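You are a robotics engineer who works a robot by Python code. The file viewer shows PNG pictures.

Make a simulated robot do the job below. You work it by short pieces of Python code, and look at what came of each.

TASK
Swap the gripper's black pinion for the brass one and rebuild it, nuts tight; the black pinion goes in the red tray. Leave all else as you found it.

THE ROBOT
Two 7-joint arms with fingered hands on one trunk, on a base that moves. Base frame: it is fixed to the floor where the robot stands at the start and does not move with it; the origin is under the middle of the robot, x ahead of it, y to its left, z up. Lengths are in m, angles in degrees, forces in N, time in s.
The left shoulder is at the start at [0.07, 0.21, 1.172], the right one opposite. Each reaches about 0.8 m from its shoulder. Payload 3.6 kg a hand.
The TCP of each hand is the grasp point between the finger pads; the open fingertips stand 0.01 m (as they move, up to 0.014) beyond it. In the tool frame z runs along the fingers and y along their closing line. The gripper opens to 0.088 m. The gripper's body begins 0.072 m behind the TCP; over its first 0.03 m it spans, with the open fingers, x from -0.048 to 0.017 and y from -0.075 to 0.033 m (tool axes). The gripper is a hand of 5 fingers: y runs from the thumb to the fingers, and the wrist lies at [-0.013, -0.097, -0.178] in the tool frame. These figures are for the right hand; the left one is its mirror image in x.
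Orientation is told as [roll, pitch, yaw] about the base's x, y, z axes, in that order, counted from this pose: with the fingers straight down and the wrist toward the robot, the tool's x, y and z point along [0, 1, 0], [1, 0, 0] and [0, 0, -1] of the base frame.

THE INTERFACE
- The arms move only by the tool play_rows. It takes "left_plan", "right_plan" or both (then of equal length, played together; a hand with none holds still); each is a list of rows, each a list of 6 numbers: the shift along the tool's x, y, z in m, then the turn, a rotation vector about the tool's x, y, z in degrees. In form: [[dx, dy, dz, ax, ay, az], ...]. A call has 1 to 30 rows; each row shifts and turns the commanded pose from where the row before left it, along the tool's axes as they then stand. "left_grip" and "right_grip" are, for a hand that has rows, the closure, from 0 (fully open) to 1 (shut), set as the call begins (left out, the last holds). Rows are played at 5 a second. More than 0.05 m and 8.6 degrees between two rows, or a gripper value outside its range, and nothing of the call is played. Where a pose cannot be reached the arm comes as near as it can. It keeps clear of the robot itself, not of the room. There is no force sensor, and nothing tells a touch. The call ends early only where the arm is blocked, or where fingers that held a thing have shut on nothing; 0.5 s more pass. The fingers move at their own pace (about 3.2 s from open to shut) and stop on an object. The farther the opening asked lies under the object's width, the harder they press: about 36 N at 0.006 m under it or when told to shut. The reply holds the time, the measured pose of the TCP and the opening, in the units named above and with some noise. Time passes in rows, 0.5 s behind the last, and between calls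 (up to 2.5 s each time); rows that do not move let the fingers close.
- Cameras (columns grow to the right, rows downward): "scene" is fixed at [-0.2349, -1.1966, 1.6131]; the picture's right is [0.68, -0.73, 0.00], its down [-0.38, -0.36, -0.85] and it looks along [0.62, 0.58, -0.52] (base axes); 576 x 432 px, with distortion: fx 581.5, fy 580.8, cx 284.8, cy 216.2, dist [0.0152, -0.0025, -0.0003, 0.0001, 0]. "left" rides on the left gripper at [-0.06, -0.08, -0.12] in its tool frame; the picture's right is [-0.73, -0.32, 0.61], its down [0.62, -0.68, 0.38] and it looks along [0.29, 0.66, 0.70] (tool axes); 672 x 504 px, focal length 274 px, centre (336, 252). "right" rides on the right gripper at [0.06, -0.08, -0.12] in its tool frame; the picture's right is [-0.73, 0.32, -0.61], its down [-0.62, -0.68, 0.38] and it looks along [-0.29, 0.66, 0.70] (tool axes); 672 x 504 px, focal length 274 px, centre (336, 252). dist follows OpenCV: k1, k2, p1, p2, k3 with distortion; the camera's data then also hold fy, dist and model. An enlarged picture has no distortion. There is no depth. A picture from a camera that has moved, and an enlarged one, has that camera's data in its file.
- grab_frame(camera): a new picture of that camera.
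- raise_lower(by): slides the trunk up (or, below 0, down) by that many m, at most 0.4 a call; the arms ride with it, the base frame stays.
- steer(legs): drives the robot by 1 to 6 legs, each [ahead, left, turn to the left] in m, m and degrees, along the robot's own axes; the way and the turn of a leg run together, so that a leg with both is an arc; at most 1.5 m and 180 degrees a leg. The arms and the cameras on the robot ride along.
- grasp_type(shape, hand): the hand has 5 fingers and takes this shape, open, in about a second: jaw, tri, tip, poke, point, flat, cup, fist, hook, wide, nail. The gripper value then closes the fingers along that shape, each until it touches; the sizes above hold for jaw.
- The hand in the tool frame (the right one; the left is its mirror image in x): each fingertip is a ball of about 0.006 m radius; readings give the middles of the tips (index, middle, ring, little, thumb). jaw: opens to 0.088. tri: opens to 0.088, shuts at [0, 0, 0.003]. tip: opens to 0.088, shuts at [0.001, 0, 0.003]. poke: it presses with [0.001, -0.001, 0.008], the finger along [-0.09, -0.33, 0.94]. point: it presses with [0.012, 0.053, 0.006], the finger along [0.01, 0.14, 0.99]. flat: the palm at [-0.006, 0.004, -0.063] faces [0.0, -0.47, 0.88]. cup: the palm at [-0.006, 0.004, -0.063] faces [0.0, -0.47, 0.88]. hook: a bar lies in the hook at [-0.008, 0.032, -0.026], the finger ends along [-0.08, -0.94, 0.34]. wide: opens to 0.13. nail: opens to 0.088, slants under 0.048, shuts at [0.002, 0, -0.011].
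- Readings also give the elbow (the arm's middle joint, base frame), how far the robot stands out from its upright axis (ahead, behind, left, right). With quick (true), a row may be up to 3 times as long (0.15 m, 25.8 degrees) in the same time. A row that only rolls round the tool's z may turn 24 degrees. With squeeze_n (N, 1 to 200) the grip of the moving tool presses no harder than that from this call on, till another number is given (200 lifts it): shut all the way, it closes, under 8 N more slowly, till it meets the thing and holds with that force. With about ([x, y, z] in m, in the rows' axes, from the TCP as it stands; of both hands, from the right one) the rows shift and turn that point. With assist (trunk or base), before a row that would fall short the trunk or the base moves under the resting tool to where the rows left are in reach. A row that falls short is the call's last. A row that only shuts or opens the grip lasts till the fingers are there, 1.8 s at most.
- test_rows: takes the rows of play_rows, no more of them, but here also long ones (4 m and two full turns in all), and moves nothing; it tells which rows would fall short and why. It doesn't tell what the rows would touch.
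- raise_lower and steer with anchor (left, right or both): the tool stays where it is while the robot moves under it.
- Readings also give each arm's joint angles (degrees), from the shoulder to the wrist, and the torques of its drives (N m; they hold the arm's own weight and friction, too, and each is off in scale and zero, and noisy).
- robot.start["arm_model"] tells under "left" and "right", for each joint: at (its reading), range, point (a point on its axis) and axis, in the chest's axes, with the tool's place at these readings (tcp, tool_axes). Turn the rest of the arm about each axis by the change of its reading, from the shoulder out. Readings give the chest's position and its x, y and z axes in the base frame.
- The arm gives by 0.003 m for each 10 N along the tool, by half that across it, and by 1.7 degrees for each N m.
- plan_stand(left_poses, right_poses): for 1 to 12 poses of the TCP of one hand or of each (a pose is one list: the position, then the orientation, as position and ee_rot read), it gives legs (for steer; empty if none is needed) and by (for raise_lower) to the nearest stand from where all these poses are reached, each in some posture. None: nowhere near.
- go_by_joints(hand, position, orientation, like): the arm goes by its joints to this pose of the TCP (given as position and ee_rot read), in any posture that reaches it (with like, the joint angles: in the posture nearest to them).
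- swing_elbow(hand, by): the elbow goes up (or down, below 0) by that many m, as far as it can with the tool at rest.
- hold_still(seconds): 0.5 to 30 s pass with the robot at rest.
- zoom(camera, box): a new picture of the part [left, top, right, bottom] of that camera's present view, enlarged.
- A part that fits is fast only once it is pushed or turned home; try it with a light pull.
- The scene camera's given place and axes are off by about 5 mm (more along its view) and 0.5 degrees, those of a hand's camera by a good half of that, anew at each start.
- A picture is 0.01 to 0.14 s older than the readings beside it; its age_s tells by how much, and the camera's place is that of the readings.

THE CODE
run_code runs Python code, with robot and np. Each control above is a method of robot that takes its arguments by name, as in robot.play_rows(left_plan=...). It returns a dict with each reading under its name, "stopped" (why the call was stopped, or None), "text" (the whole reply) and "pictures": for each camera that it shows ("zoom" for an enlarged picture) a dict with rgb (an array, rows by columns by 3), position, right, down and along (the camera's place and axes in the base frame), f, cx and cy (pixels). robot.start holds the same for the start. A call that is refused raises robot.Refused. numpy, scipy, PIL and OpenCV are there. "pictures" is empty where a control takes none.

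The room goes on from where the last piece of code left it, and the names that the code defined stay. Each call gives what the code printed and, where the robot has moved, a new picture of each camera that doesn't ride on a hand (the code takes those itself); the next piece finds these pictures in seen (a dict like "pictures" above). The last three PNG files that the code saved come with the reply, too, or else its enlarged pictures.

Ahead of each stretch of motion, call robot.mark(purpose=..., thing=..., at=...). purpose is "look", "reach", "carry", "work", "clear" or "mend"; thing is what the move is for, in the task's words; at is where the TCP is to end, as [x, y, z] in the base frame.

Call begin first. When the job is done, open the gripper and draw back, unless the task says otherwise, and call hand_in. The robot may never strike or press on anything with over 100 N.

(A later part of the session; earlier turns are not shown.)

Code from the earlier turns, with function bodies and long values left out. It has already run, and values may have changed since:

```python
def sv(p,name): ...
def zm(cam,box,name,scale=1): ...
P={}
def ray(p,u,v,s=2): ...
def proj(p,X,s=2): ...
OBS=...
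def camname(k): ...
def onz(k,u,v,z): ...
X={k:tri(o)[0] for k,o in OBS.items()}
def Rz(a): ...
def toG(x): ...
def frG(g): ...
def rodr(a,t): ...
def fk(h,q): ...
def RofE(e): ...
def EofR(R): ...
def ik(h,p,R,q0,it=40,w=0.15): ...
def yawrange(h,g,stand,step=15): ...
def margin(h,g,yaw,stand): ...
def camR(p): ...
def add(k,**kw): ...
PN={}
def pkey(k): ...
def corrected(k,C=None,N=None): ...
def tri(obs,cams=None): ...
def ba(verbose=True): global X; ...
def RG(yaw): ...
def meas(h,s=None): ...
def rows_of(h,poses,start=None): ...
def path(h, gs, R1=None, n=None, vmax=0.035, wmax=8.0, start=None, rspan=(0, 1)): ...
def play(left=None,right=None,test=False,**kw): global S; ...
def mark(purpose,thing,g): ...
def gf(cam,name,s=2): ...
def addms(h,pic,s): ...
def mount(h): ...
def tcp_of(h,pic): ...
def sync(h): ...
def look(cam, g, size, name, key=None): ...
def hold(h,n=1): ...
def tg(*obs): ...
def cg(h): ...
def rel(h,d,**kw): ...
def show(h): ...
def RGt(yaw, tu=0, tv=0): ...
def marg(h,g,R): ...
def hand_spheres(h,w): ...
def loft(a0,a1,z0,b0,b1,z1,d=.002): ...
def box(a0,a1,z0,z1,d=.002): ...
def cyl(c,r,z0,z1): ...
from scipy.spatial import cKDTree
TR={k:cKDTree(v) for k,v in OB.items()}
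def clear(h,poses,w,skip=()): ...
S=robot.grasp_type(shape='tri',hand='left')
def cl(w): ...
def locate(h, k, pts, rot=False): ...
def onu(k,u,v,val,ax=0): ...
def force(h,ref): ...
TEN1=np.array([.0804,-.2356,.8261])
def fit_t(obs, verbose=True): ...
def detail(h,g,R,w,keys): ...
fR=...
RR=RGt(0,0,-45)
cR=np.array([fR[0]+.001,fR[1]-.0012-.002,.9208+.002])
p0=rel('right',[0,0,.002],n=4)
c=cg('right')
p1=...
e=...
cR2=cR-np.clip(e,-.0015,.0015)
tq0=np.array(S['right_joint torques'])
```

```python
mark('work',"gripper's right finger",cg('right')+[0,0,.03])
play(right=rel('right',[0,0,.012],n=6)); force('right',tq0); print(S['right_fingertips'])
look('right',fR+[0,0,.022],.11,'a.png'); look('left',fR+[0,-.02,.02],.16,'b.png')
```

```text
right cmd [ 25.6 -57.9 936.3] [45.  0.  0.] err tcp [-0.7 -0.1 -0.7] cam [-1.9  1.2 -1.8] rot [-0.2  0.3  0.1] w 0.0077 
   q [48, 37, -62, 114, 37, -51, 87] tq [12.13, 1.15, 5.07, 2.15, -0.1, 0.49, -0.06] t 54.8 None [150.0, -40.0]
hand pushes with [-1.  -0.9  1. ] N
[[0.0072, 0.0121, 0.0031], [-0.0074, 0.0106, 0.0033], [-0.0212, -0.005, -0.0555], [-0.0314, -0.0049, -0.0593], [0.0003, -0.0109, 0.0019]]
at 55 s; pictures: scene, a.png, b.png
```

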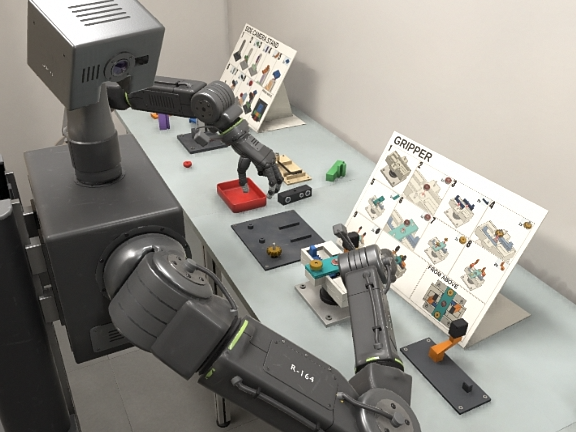

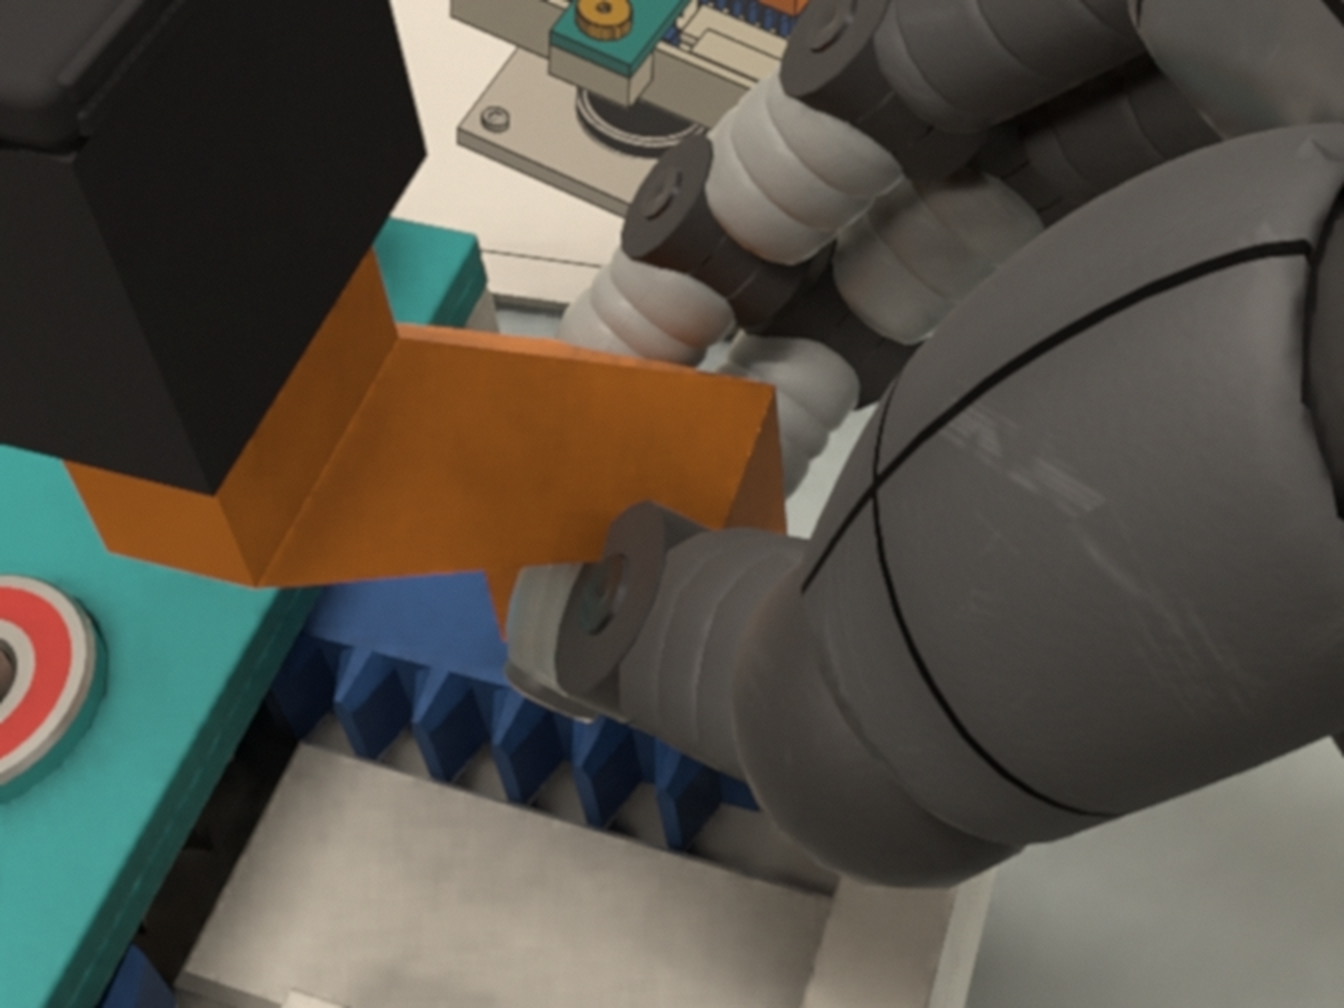

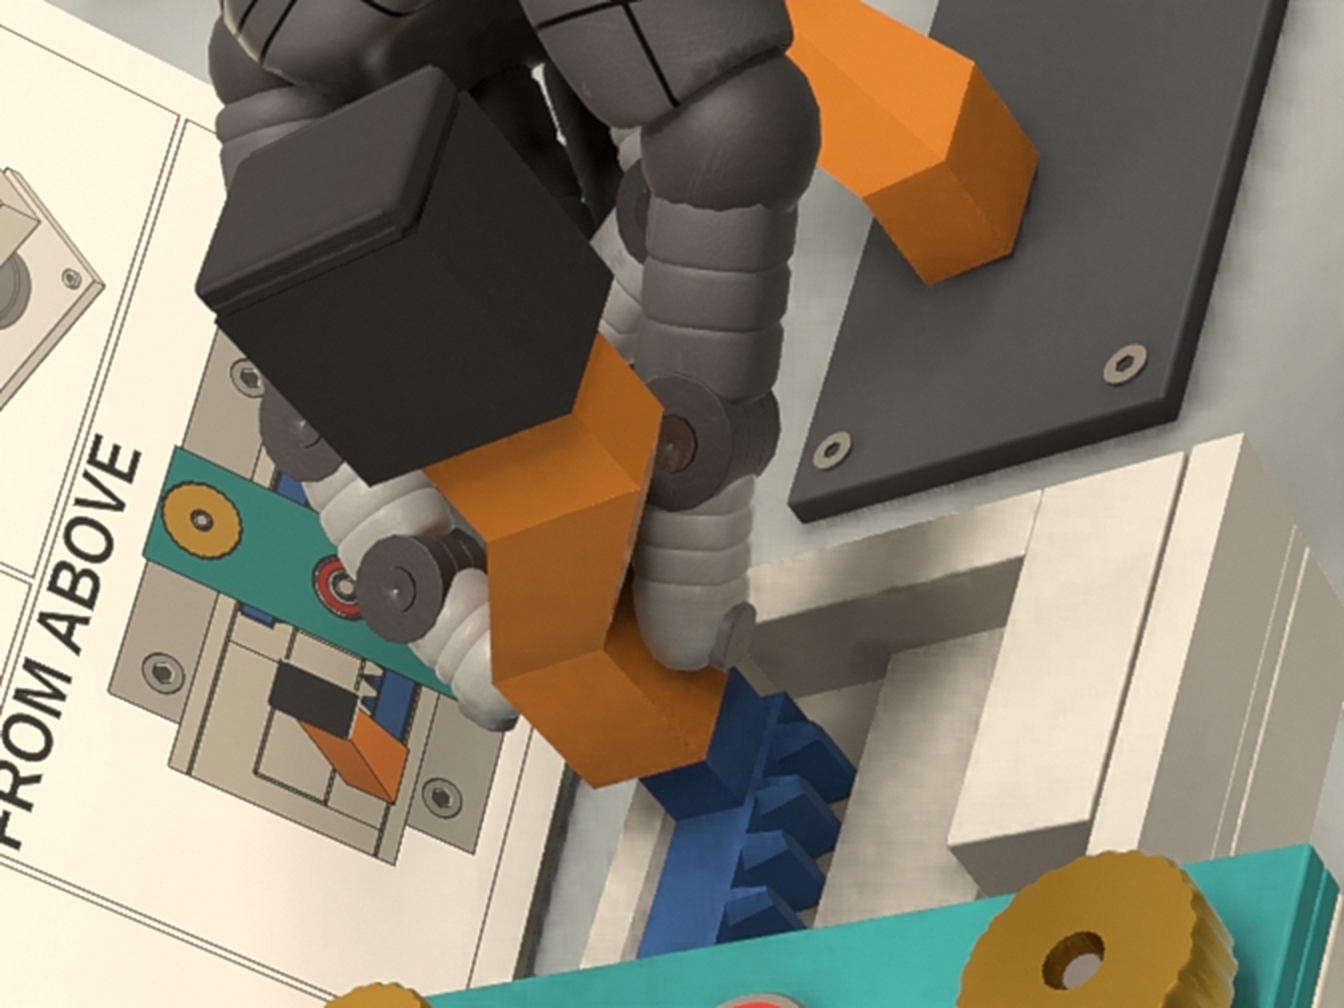

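```python
play(right=rel('right',[0,0,.016],n=4))
look('right',fR+[0,0,.03],.11,'a.png','r17'); look('left',fR+[0,-.01,.04],.16,'b.png','l17'); look('left',[0,0.01,.915],.17,'c.png','l18')
OFF_R_CMD=cg('right').copy()
add('l18')
ba(False)
for n in ('nutN','nutF','shaft','peg1','peg2','bp_top','cov_nl','cov_nr','h_nl','h_nr','h_fr'): print(n,toG(X[n])*1000)
TR.pop('fR')
TR['tenons']=cKDTree(np.r_[box((-.0286,.046),(-.019,.06),.909,.93),box((.0195,-.063),(.029,-.049),.909,.93)])
nN=toG(X['nutN'])
pl_=path('left',[[-.06,.06,1.01],nN+[0,0,.05],nN+[0,0,.022]],RG(-130),vmax=.025)
for y in range(-110,91,20): pl_.append((frG(nN),RG(y)))
play(left=pl_,test=True);
```

```text
right cmd [ 25.6 -57.9 952.3] [45.  0.  0.] err tcp [-0.2  0.4 -1. ] cam [-0.8  0.9 -1. ] rot [-0.2  0.3  0.1] w 0.0077 
   q [50, 37, -61, 115, 39, -53, 87] tq [12.07, 1.09, 5.06, 2.26, -0.13, 0.55, -0.05] t 56.3 None [150.0, -40.0]
scene [-1.8052 -1.4836 -1.6416] [ 0.2433  0.0668 -0.4307] sd [1.62 1.31 1.91]
right [-0.0839  0.8469  1.6464] [ 0.0187 -0.129   0.1737] sd [0.79 0.59 0.89]
left [ 0.5002 -2.0726 -0.1967] [-0.1361  0.1801  0.0893] sd [0.71 0.71 0.9 ]
pose noise rms 0.5635544221559698
nutN [-47.4576  -1.57   930.6866]
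nutF [ 48.5305  -1.6778 930.0754]
shaft [  0.6718  -1.2774 923.2194]
peg1 [-49.311  328.3573 837.1683]
peg2 [-49.3768 258.3145 837.2087]
bp_top [-49.3357 190.3893 861.859 ]
cov_nl [-61.0493  19.2082 916.3721]
cov_nr [-61.0821 -22.3532 916.0462]
h_nl [-36.1973  83.2435 908.9098]
h_nr [-36.2581 -86.6221 908.6656]
h_fr [ 37.4591 -86.1359 907.9649]
24 left hand would fall short: row 23, 24 (row 23: the arm would meet the other arm; short by 0.0 m and 9.0 degrees; the last pose is in reach with the trunk moved by -0.05 m; with assist the robot looks for a place from which the rows are in reach)
left fingertips at the last pose, as now bent (base frame): [[0.514, -0.576, 0.927], [0.501, -0.57, 0.928], [0.477, -0.596, 0.977], [0.467, -0.594, 0.983], [0.489, -0.623, 0.928]]
at 56 s; pictures: scene, a.png, b.png, c.png
```

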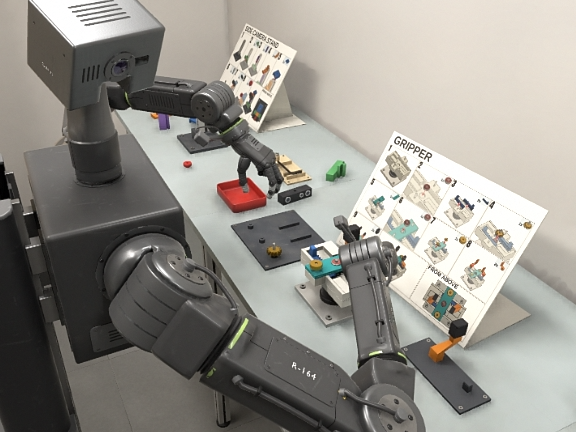

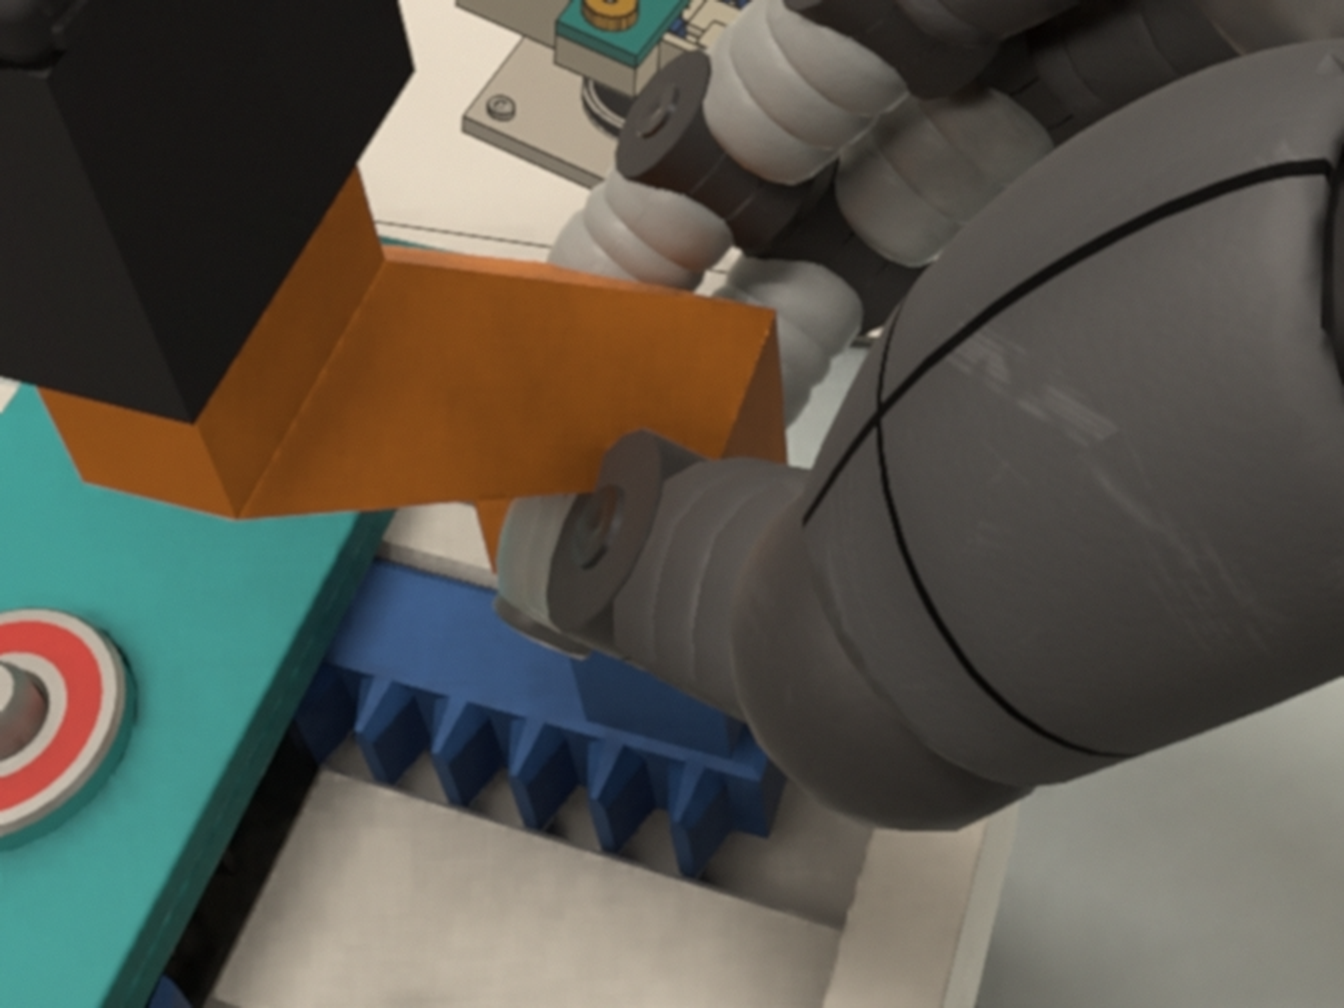

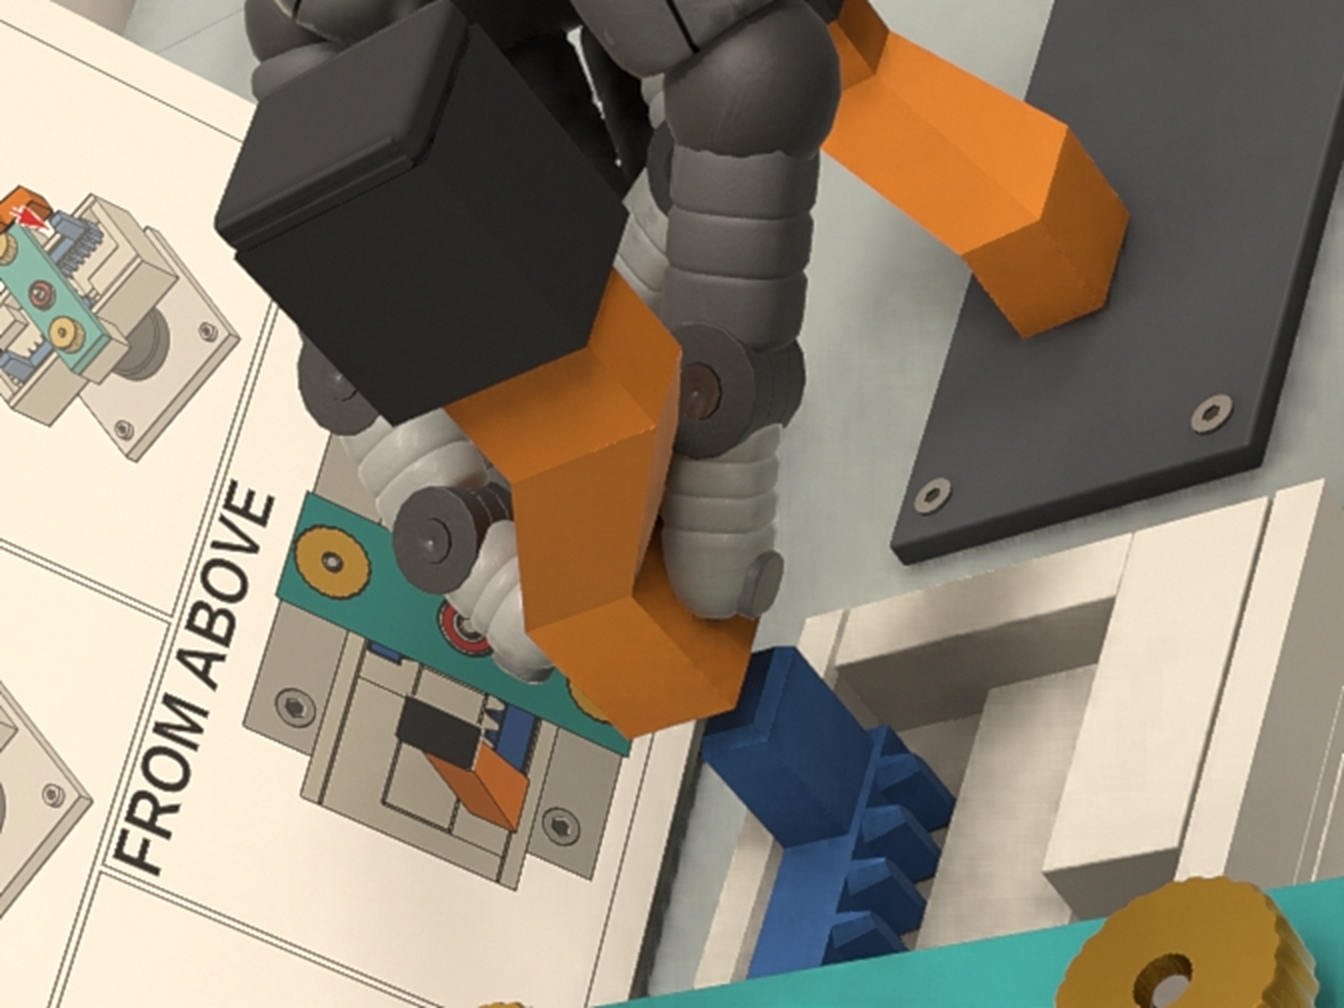

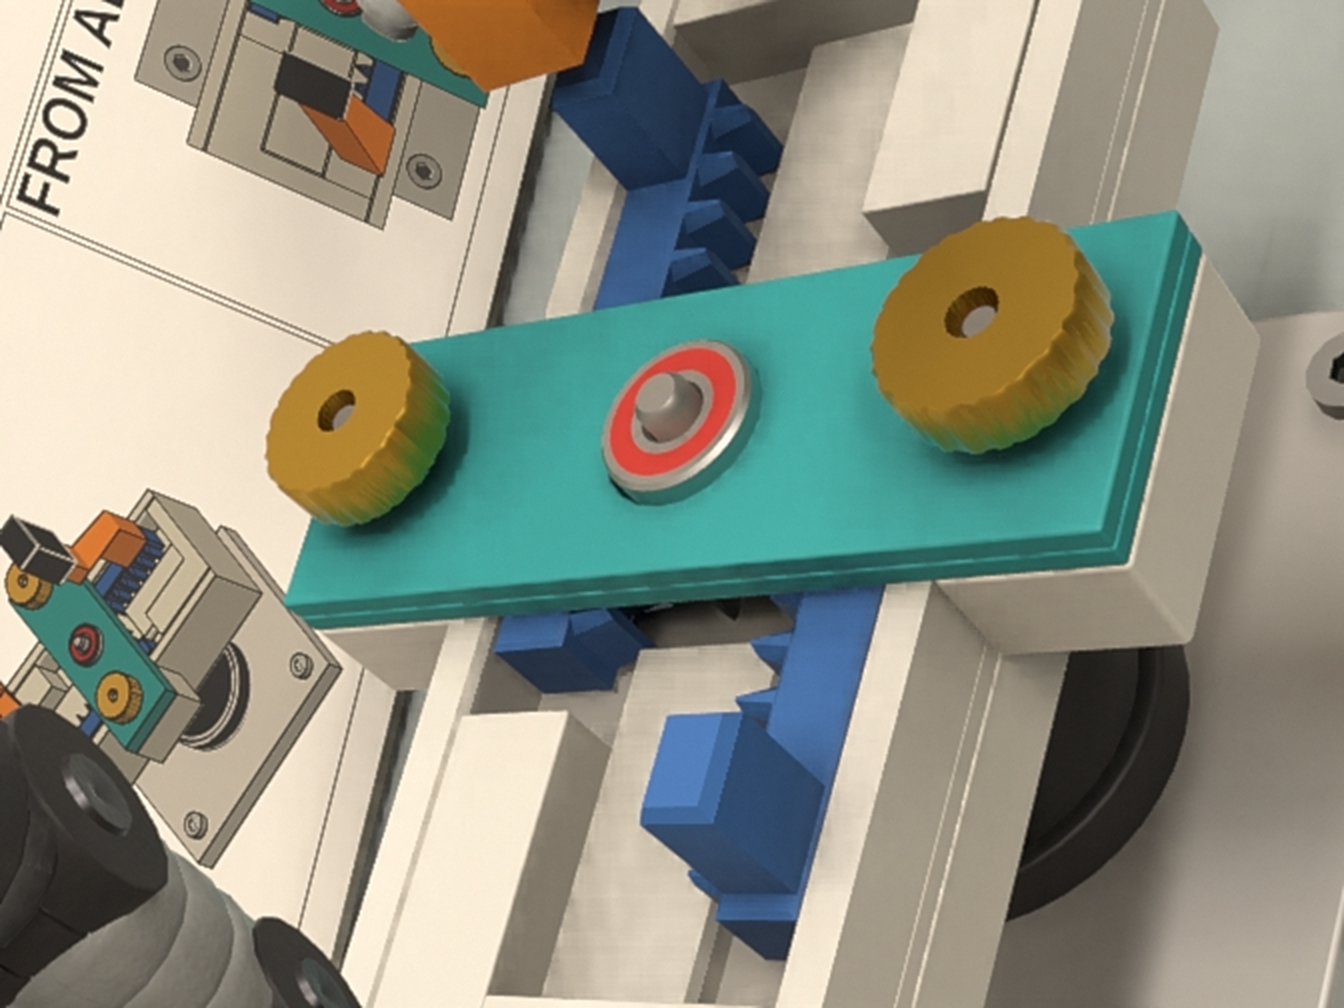

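```python
EL=np.array([-.0004,.0001,.0014])
pl_=path('left',[[-.06,.06,1.01],nN-EL+[0,0,.05],nN-EL+[0,0,.018]],RG(-130),vmax=.025)
pr_=path('right',[[.025,-.08,.965],[.02,-.20,.965]],n=9)
clear('left',pl_,.04); clear('right',pr_,.01)
mark('reach','near nut',nN+[0,0,-.0015])
play(left=pl_,right=pr_,left_grip=cl(.038)); print(S['left_fingertips'],S['left_elbow'],S['right_elbow'])
look('left',nN+[.01,0,0],.13,'a.png','l19'); look('right',[0,0,.925],.2,'b.png','r19'); look('scene',[0,0,.925],.1,'c.png','s19')
```

```text
123:tenons/index0 112:tenons/middle0 99:tenons/middle0 88:tenons/middle0 81:tenons/middle0 76:tenons/middle0 67:nutN/middle0 59:nutN/middle0 52:nutN/middle0 42:nutN/middle0 28:nutN/middle0 17:nutN/index0 11:nutN/index0
13:tenons/middle0 23:tenons/middle0 38:tenons/index0 52:house/middle0 66:house/thumb0 74:fL/little1 69:fL/little1 68:fL/middle1 66:fL/middle1
left cmd [-47.1  -1.7 947.3] [   0.    0. -130.] err tcp [-1.1  2.5  0.5] cam [-0.9 -0.7  1.4] rot [-0.3  0.2 -0.2] w 0.038 
   q [95, 35, -104, 95, 131, -69, -82] tq [17.51, 0.16, 8.34, -1.13, 0.24, -0.02, 0.2] t 60.3 None [50.0, -60.0]
right cmd [  20. -200.  965.] [45.  0.  0.] err tcp [ 1.  -1.8 -0.3] cam [-0.3 -2.7 -0.6] rot [-0.1  0.2  0.2] w 0.0075 
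   q [48, 63, -57, 118, 64, -38, 69] tq [9.69, 4.94, 5.46, 1.3, -0.01, 0.6, -0.03] t 60.3 None [140.0, -10.0]
[[-0.0074, 0.0245, 0.0036], [0.0076, 0.0244, 0.0039], [0.0204, -0.0058, -0.0476], [0.031, -0.0075, -0.0514], [-0.0004, -0.0248, 0.0018]] [0.5066, -0.2876, 1.1854] [0.0868, -1.0209, 1.0756]
at 60 s; pictures: scene, a.png, b.png, c.png
```

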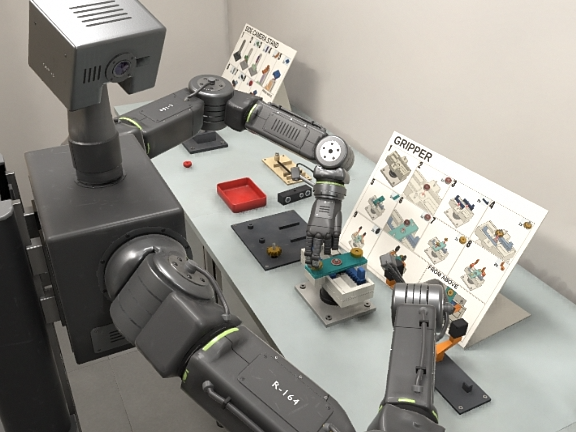

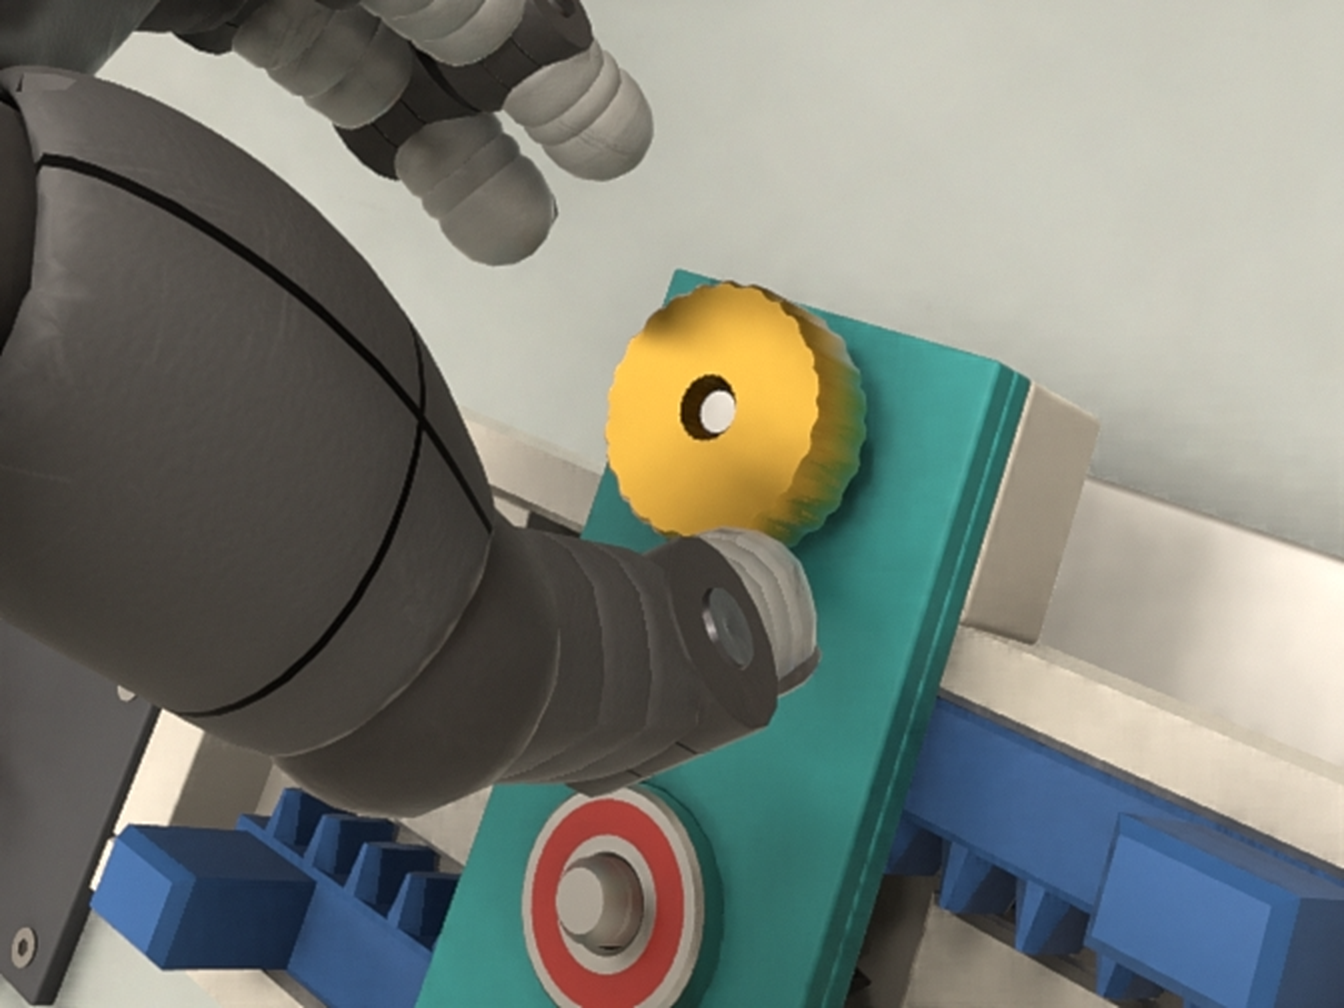

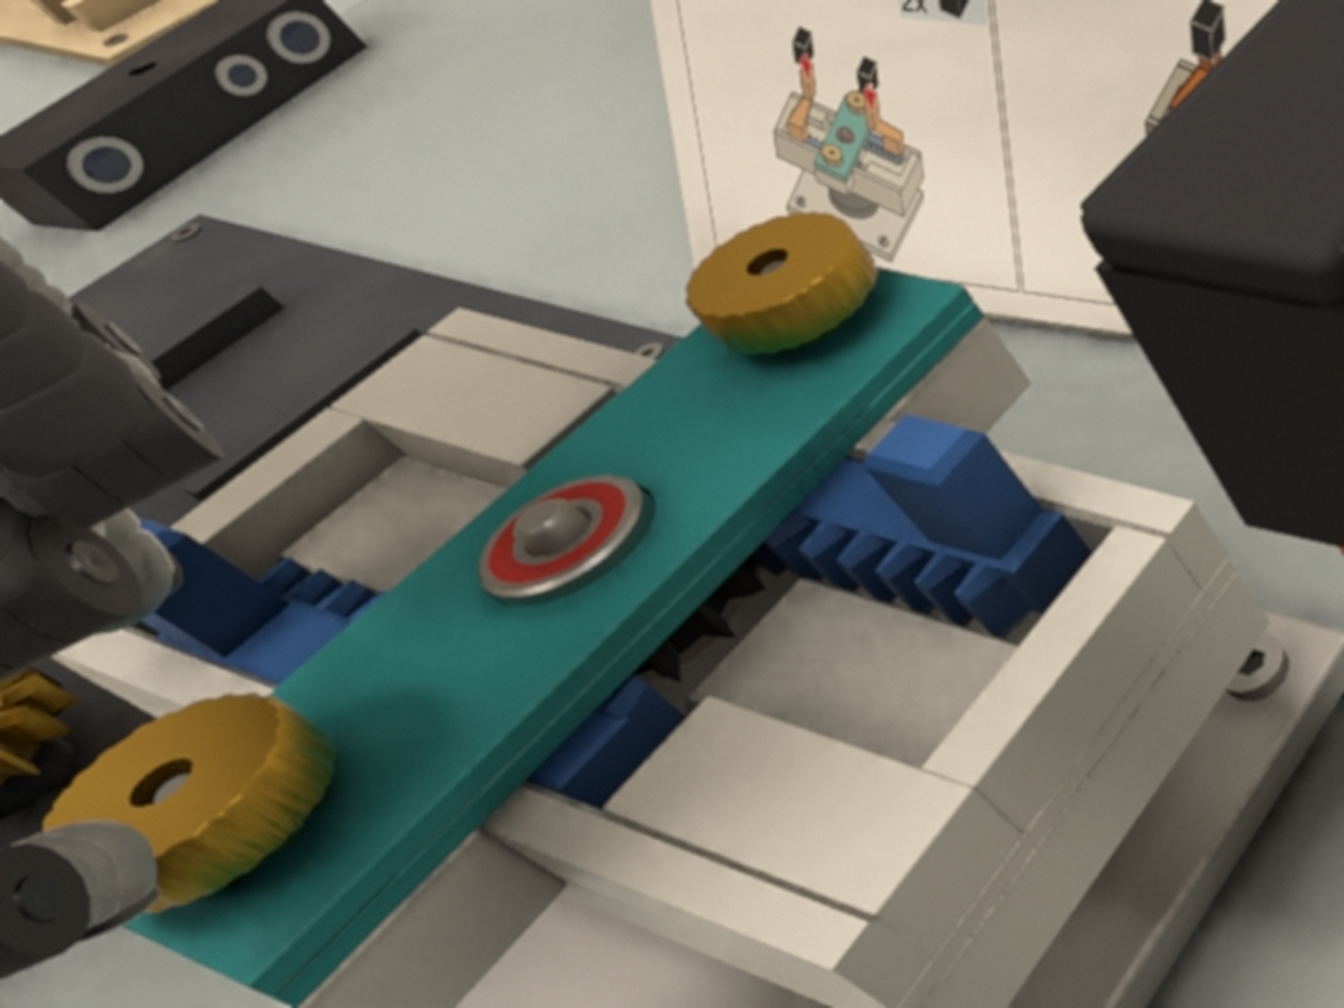

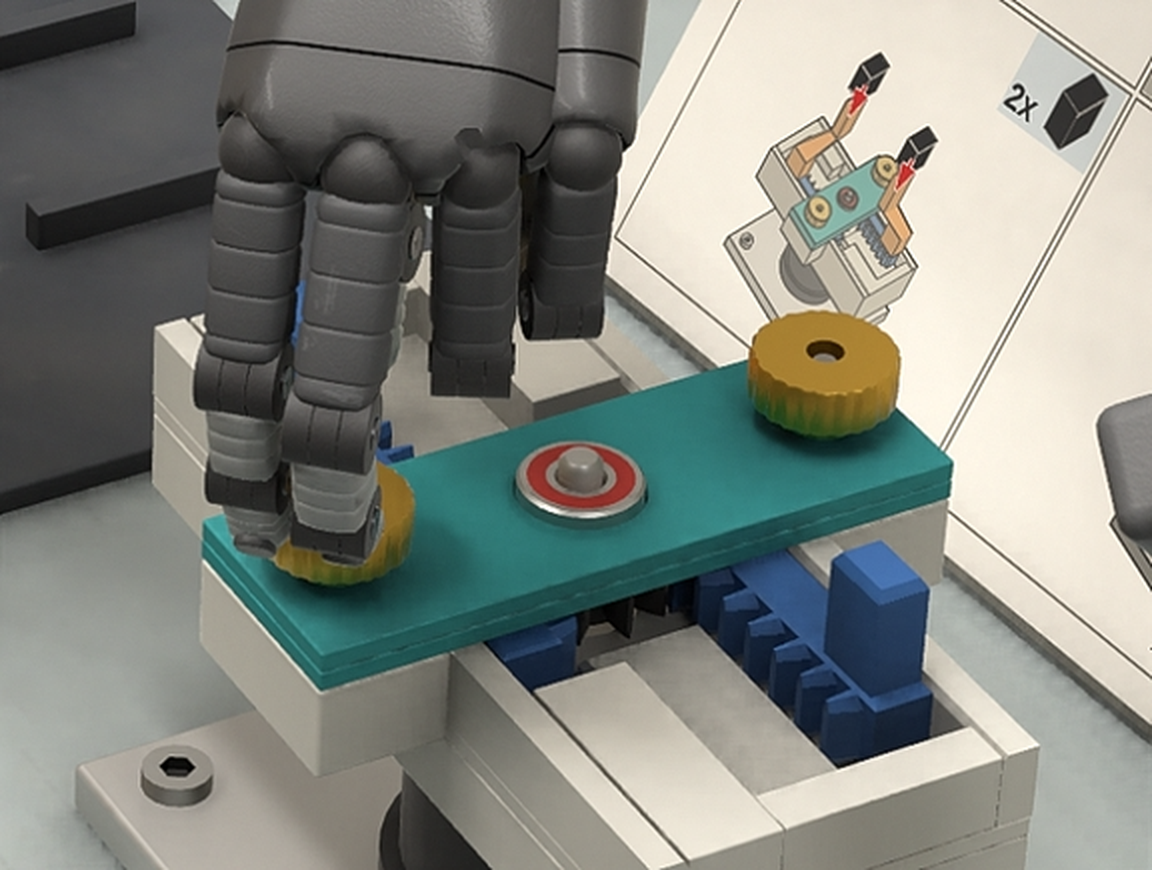

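```python
add('l19',nutN=(708,407.5),cov_nr=(677,269),cov_nl=(1000,361),fp_nl=(22.5,947),shaft=(579,901))
add('r19',nutN=(161,783),nutF=(767,262.5),cov_nr=(261,986),cov_fr=(964,286),h_fr=(1192,501),h_nr=(834,970),h_fl=(460,309),mat_fl=(186,233))
add('s19',nutF=(825,351),h_fr=(1040,747),h_nl=(155,327),b_nl=(177,766))
add('s14',h_fl=(370,166))
OBS['cov_fr']=[o for o in OBS['cov_fr'] if o[0]!='r0']
ba(False)
for n in ('nutN','nutF','shaft','peg1','peg2','bp_top','cov_nl','cov_nr','cov_fr','h_nl','h_nr','h_fr','h_fl'): print(n,toG(X[n])*1000)
def loc(h,k): return locate(h,k,[(X[n],u,v) for n in OBS for kk,u,v in OBS[n] if kk==k and n in X])
EL=loc('left','l19')
nN=toG(X['nutN']); nF=toG(X['nutF'])
def nutpose(c,z,yaw,ecc=(0,-.001)):
    R=RG(yaw); return frG([c[0],c[1],z])-R@np.array([*ecc,0]),R
play(left=[nutpose(nN,.928,y) for y in range(-130,91,10)],test=True)
print('knurl radius',[np.linalg.norm(toG(onz('l19',*uv,nN[2]))-nN)*1000 for uv in [(607,420),(819,395),(728,281)]])
for uv in [(866,415)]:
    print([(z,round(np.linalg.norm((toG(onz('l19',*uv,z))-nN)[:2])*1000,1)) for z in (.920,.921,.922,.923)])
print('stud top',[(z,np.round((toG(onz('l19',718,413,z))-nN)[:2]*1000,1)) for z in (.927,.928,.929)])
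```

```text
scene [-1.8761 -1.9029  0.2589] [ 0.2298  0.0309 -0.5213] sd [1.4  1.18 1.79]
right [-0.2802 -0.1757  3.23  ] [ 0.0519 -0.1467  0.1076] sd [0.54 0.46 0.84]
left [-0.0683  0.2872  1.4014] [-0.0658  0.1871 -0.0021] sd [0.64 0.68 0.87]
pose noise rms 19.24339285393989
nutN [-47.02     0.6141 929.602 ]
nutF [ 48.6067   0.5071 929.6762]
shaft [ -0.2843   0.4421 923.249 ]
peg1 [-49.4825 330.1256 836.1645]
peg2 [-49.4455 260.0982 836.2508]
bp_top [-49.3253 192.2313 860.9241]
cov_nl [-60.4725  21.2133 915.2557]
cov_nr [-61.5165 -20.188  915.4516]
cov_fr [ 64.186  -17.3972 913.3666]
h_nl [-36.0797  85.217  907.9656]
h_nr [-35.8584 -84.5827 907.7917]
h_fr [ 38.1087 -83.8963 907.204 ]
h_fl [ 37.8554  85.7668 907.5497]
seen err [ -8.9 -23.8 -32.2] res [ 5.9  16.43  8.45  2.03 29.97]
23 every row is in reach
left fingertips at the last pose, as now bent (base frame): [[0.515, -0.574, 0.925], [0.502, -0.569, 0.926], [0.478, -0.594, 0.976], [0.469, -0.591, 0.981], [0.491, -0.619, 0.927]]
knurl radius [np.float64(10.905043203362428), np.float64(11.265840796499734), np.float64(15.62966303822943)]
[(0.92, np.float64(10.6)), (0.921, np.float64(10.8)), (0.922, np.float64(11.1)), (0.923, np.float64(11.4))]
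stud top [(0.927, array([-5.6, -2.9])), (0.928, array([-5.6, -2.2])), (0.929, array([-5.6, -1.5]))]
at 60 s; pictures: scene
```

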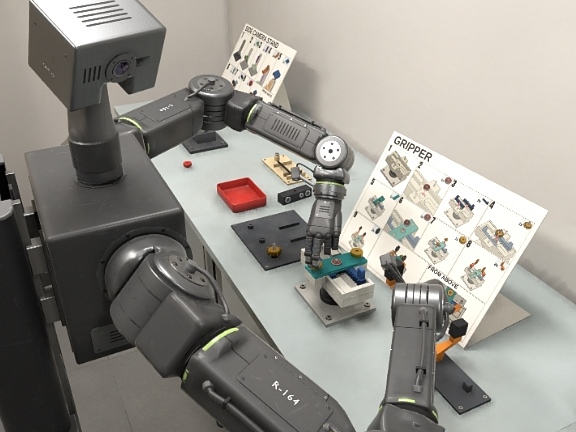

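```python
PN.clear()
for n in ('fp_nl','fp_fl'): print(n,proj(corrected('l19'),X[n]))
OBS['fp_nl']=[o for o in OBS['fp_nl'] if o[0]!='l19']; add('l19',fp_fl=(22.5,947))
ba(False)
for n in ('nutN','nutF','shaft','peg1','peg2','bp_top','cov_nl','cov_nr','cov_fr','h_nl','h_nr','h_fr','h_fl','mat_nr','t1_b','t1_c'): print(n,np.round(toG(X[n])*1000,1),np.round(np.linalg.norm(tri(OBS[n])[1],axis=1)*1000,1))
EL=loc('left','l19')
nN=toG(X['nutN']); nF=toG(X['nutF'])
print('knurl radius',[np.linalg.norm(toG(onz('l19',*uv,nN[2]))-nN)*1000 for uv in [(607,420),(819,395),(728,281)]])
print([(z,round(np.linalg.norm((toG(onz('l19',866,415,z))-nN)[:2])*1000,1)) for z in (.920,.921,.922,.923)])
print('stud top',[(z,np.round((toG(onz('l19',718,413,z))-nN)[:2]*1000,1)) for z in (.927,.928,.929)])
p,R=tcp_of('left',P['l19']); print(proj(corrected('l19',N={}),np.array(S['left_fingertips'])@R.T+p))
```

```text
fp_nl [135.1282 688.0025]
fp_fl [ 28.3106 952.9894]
scene [-1.8298 -1.6505 -1.2755] [ 0.2428  0.0615 -0.4193] sd [1.31 1.14 1.65]
right [0.1007 0.7114 1.436 ] [ 0.0212 -0.1219  0.208 ] sd [0.51 0.41 0.73]
left [ 0.575  -2.1381 -0.5901] [-0.1271  0.1708  0.099 ] sd [0.55 0.52 0.69]
pose noise rms 0.5493636688427233
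nutN [-47.7  -1.6 931. ] [0.1 0.2 0.1 0.4 0.  0.1 0.3 0.1]
nutF [ 48.1  -1.7 930.8] [0.5 0.3 0.1 0.3]
shaft [  0.3  -1.5 923.8] [0.5 0.6 0.3 0.7 0.2 0.4 0.6]
peg1 [-49.6 328.1 837.6] [0.2 0.1 0.  0.3 0.1]
peg2 [-49.6 258.1 837.6] [0.2 0.1 0.1 0.2 0.1 0.2]
bp_top [-49.6 190.2 862.3] [0.5 0.2 0.5 0.2 0.2 0.1]
cov_nl [-61.3  19.2 916.7] [0.1 0.4 0.2 0.2 0.  0.1 0.1 0.3 0.2]
cov_nr [-61.2 -22.5 916.2] [0.2 0.5 0.2 0.4 0.1 0.  0.4]
cov_fr [ 63.4 -19.8 914.7] [0. 0.]
h_nl [-36.5  83.1 909.2] [0.2 0.6 0.1 0.4 0.1 0.1 0.2 0.1 0.3]
h_nr [-36.6 -86.7 909. ] [0.3 0.2 0.7 0.2 0.3 0.2 0.2]
h_fr [ 37.3 -86.1 908.5] [0.1 0.3 0.3 0.2]
h_fl [ 37.4  83.6 908.7] [0. 0.]
mat_nr [-81.5 161.3 826.5] [0.1 0.2 0.1 0.4 0.2 0.1]
t1_b [  75.6 -229.4  826. ] [0.2 0.2 0.  0.1 0.1]
t1_c [  76.  -242.9  825.8] [0.1 0.1 0.1 0.1 0.1]
seen err [-1.  -0.3  1.5] res [0.32 0.5  0.24 0.11 0.07]
knurl radius [np.float64(12.153070396829127), np.float64(12.653228929250503), np.float64(12.502312045374245)]
[(0.92, np.float64(11.6)), (0.921, np.float64(12.2)), (0.922, np.float64(12.7)), (0.923, np.float64(13.3))]
stud top [(0.927, array([ 0.3, -1.2])), (0.928, array([ 0.3, -0.5])), (0.929, array([0.3, 0.2]))]
[[ 589.8138  125.627 ]
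 [ 486.3807  214.8987]
 [  31.7     421.802 ]
 [-101.6436  511.5024]
 [ 715.1634  602.8498]]
at 60 s; pictures: none, as the robot has not moved
```

```python
EL=np.array([-.0009,0,.0013])
def nutpose(c,z,yaw,ecc=(0,-.001)):
    R=RG(yaw); return frG(np.array([c[0],c[1],z])-EL)-R@np.array([*ecc,0]),R
p,R=nutpose(nN,.9295,-130)
play(left=path('left',[toG(p)],n=4),left_grip=cl(.034)); tq0=np.array(S['left_joint torques'])
play(left=hold('left'),left_grip=1.0); force('left',tq0); print(S['left_fingertips'])
look('left',nN+[.01,0,0],.1,'a.png','l20'); look('right',nN,.13,'b.png'); look('scene',[-.02,0,.925],.1,'c.png')
```

```text
left cmd [-47.4  -2.3 928.2] [   0.    0. -130.] err tcp [-1.1  2.7 -0.1] cam [-2.3  1.6  1.5] rot [-0.3  0.2 -0.1] w 0.0346 
   q [94, 35, -106, 94, 130, -67, -84] tq [17.83, 0.41, 8.67, -0.82, 0.12, 0.19, 0.23] t 61.6 None [60.0, -50.0]
left cmd [-47.4  -2.3 928.2] [   0.    0. -130.] err tcp [-1.4  2.7 -0.4] cam [-2.7  1.6  1.2] rot [-0.3  0.2 -0.2] w 0.0173 
   q [93, 34, -106, 94, 130, -67, -84] tq [19.04, -0.77, 8.9, -1.82, 0.18, 0.46, 0.21] t 63.5 None [60.0, -50.0]
hand pushes with [ 1.4 -0.6  1.1] N
[[-0.0061, 0.0121, 0.0025], [0.0092, 0.0128, 0.0031], [0.0203, -0.0059, -0.0507], [0.0298, -0.0075, -0.0562], [-0.0011, -0.0169, 0.0016]]
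at 63 s; pictures: scene, a.png, b.png, c.png
```

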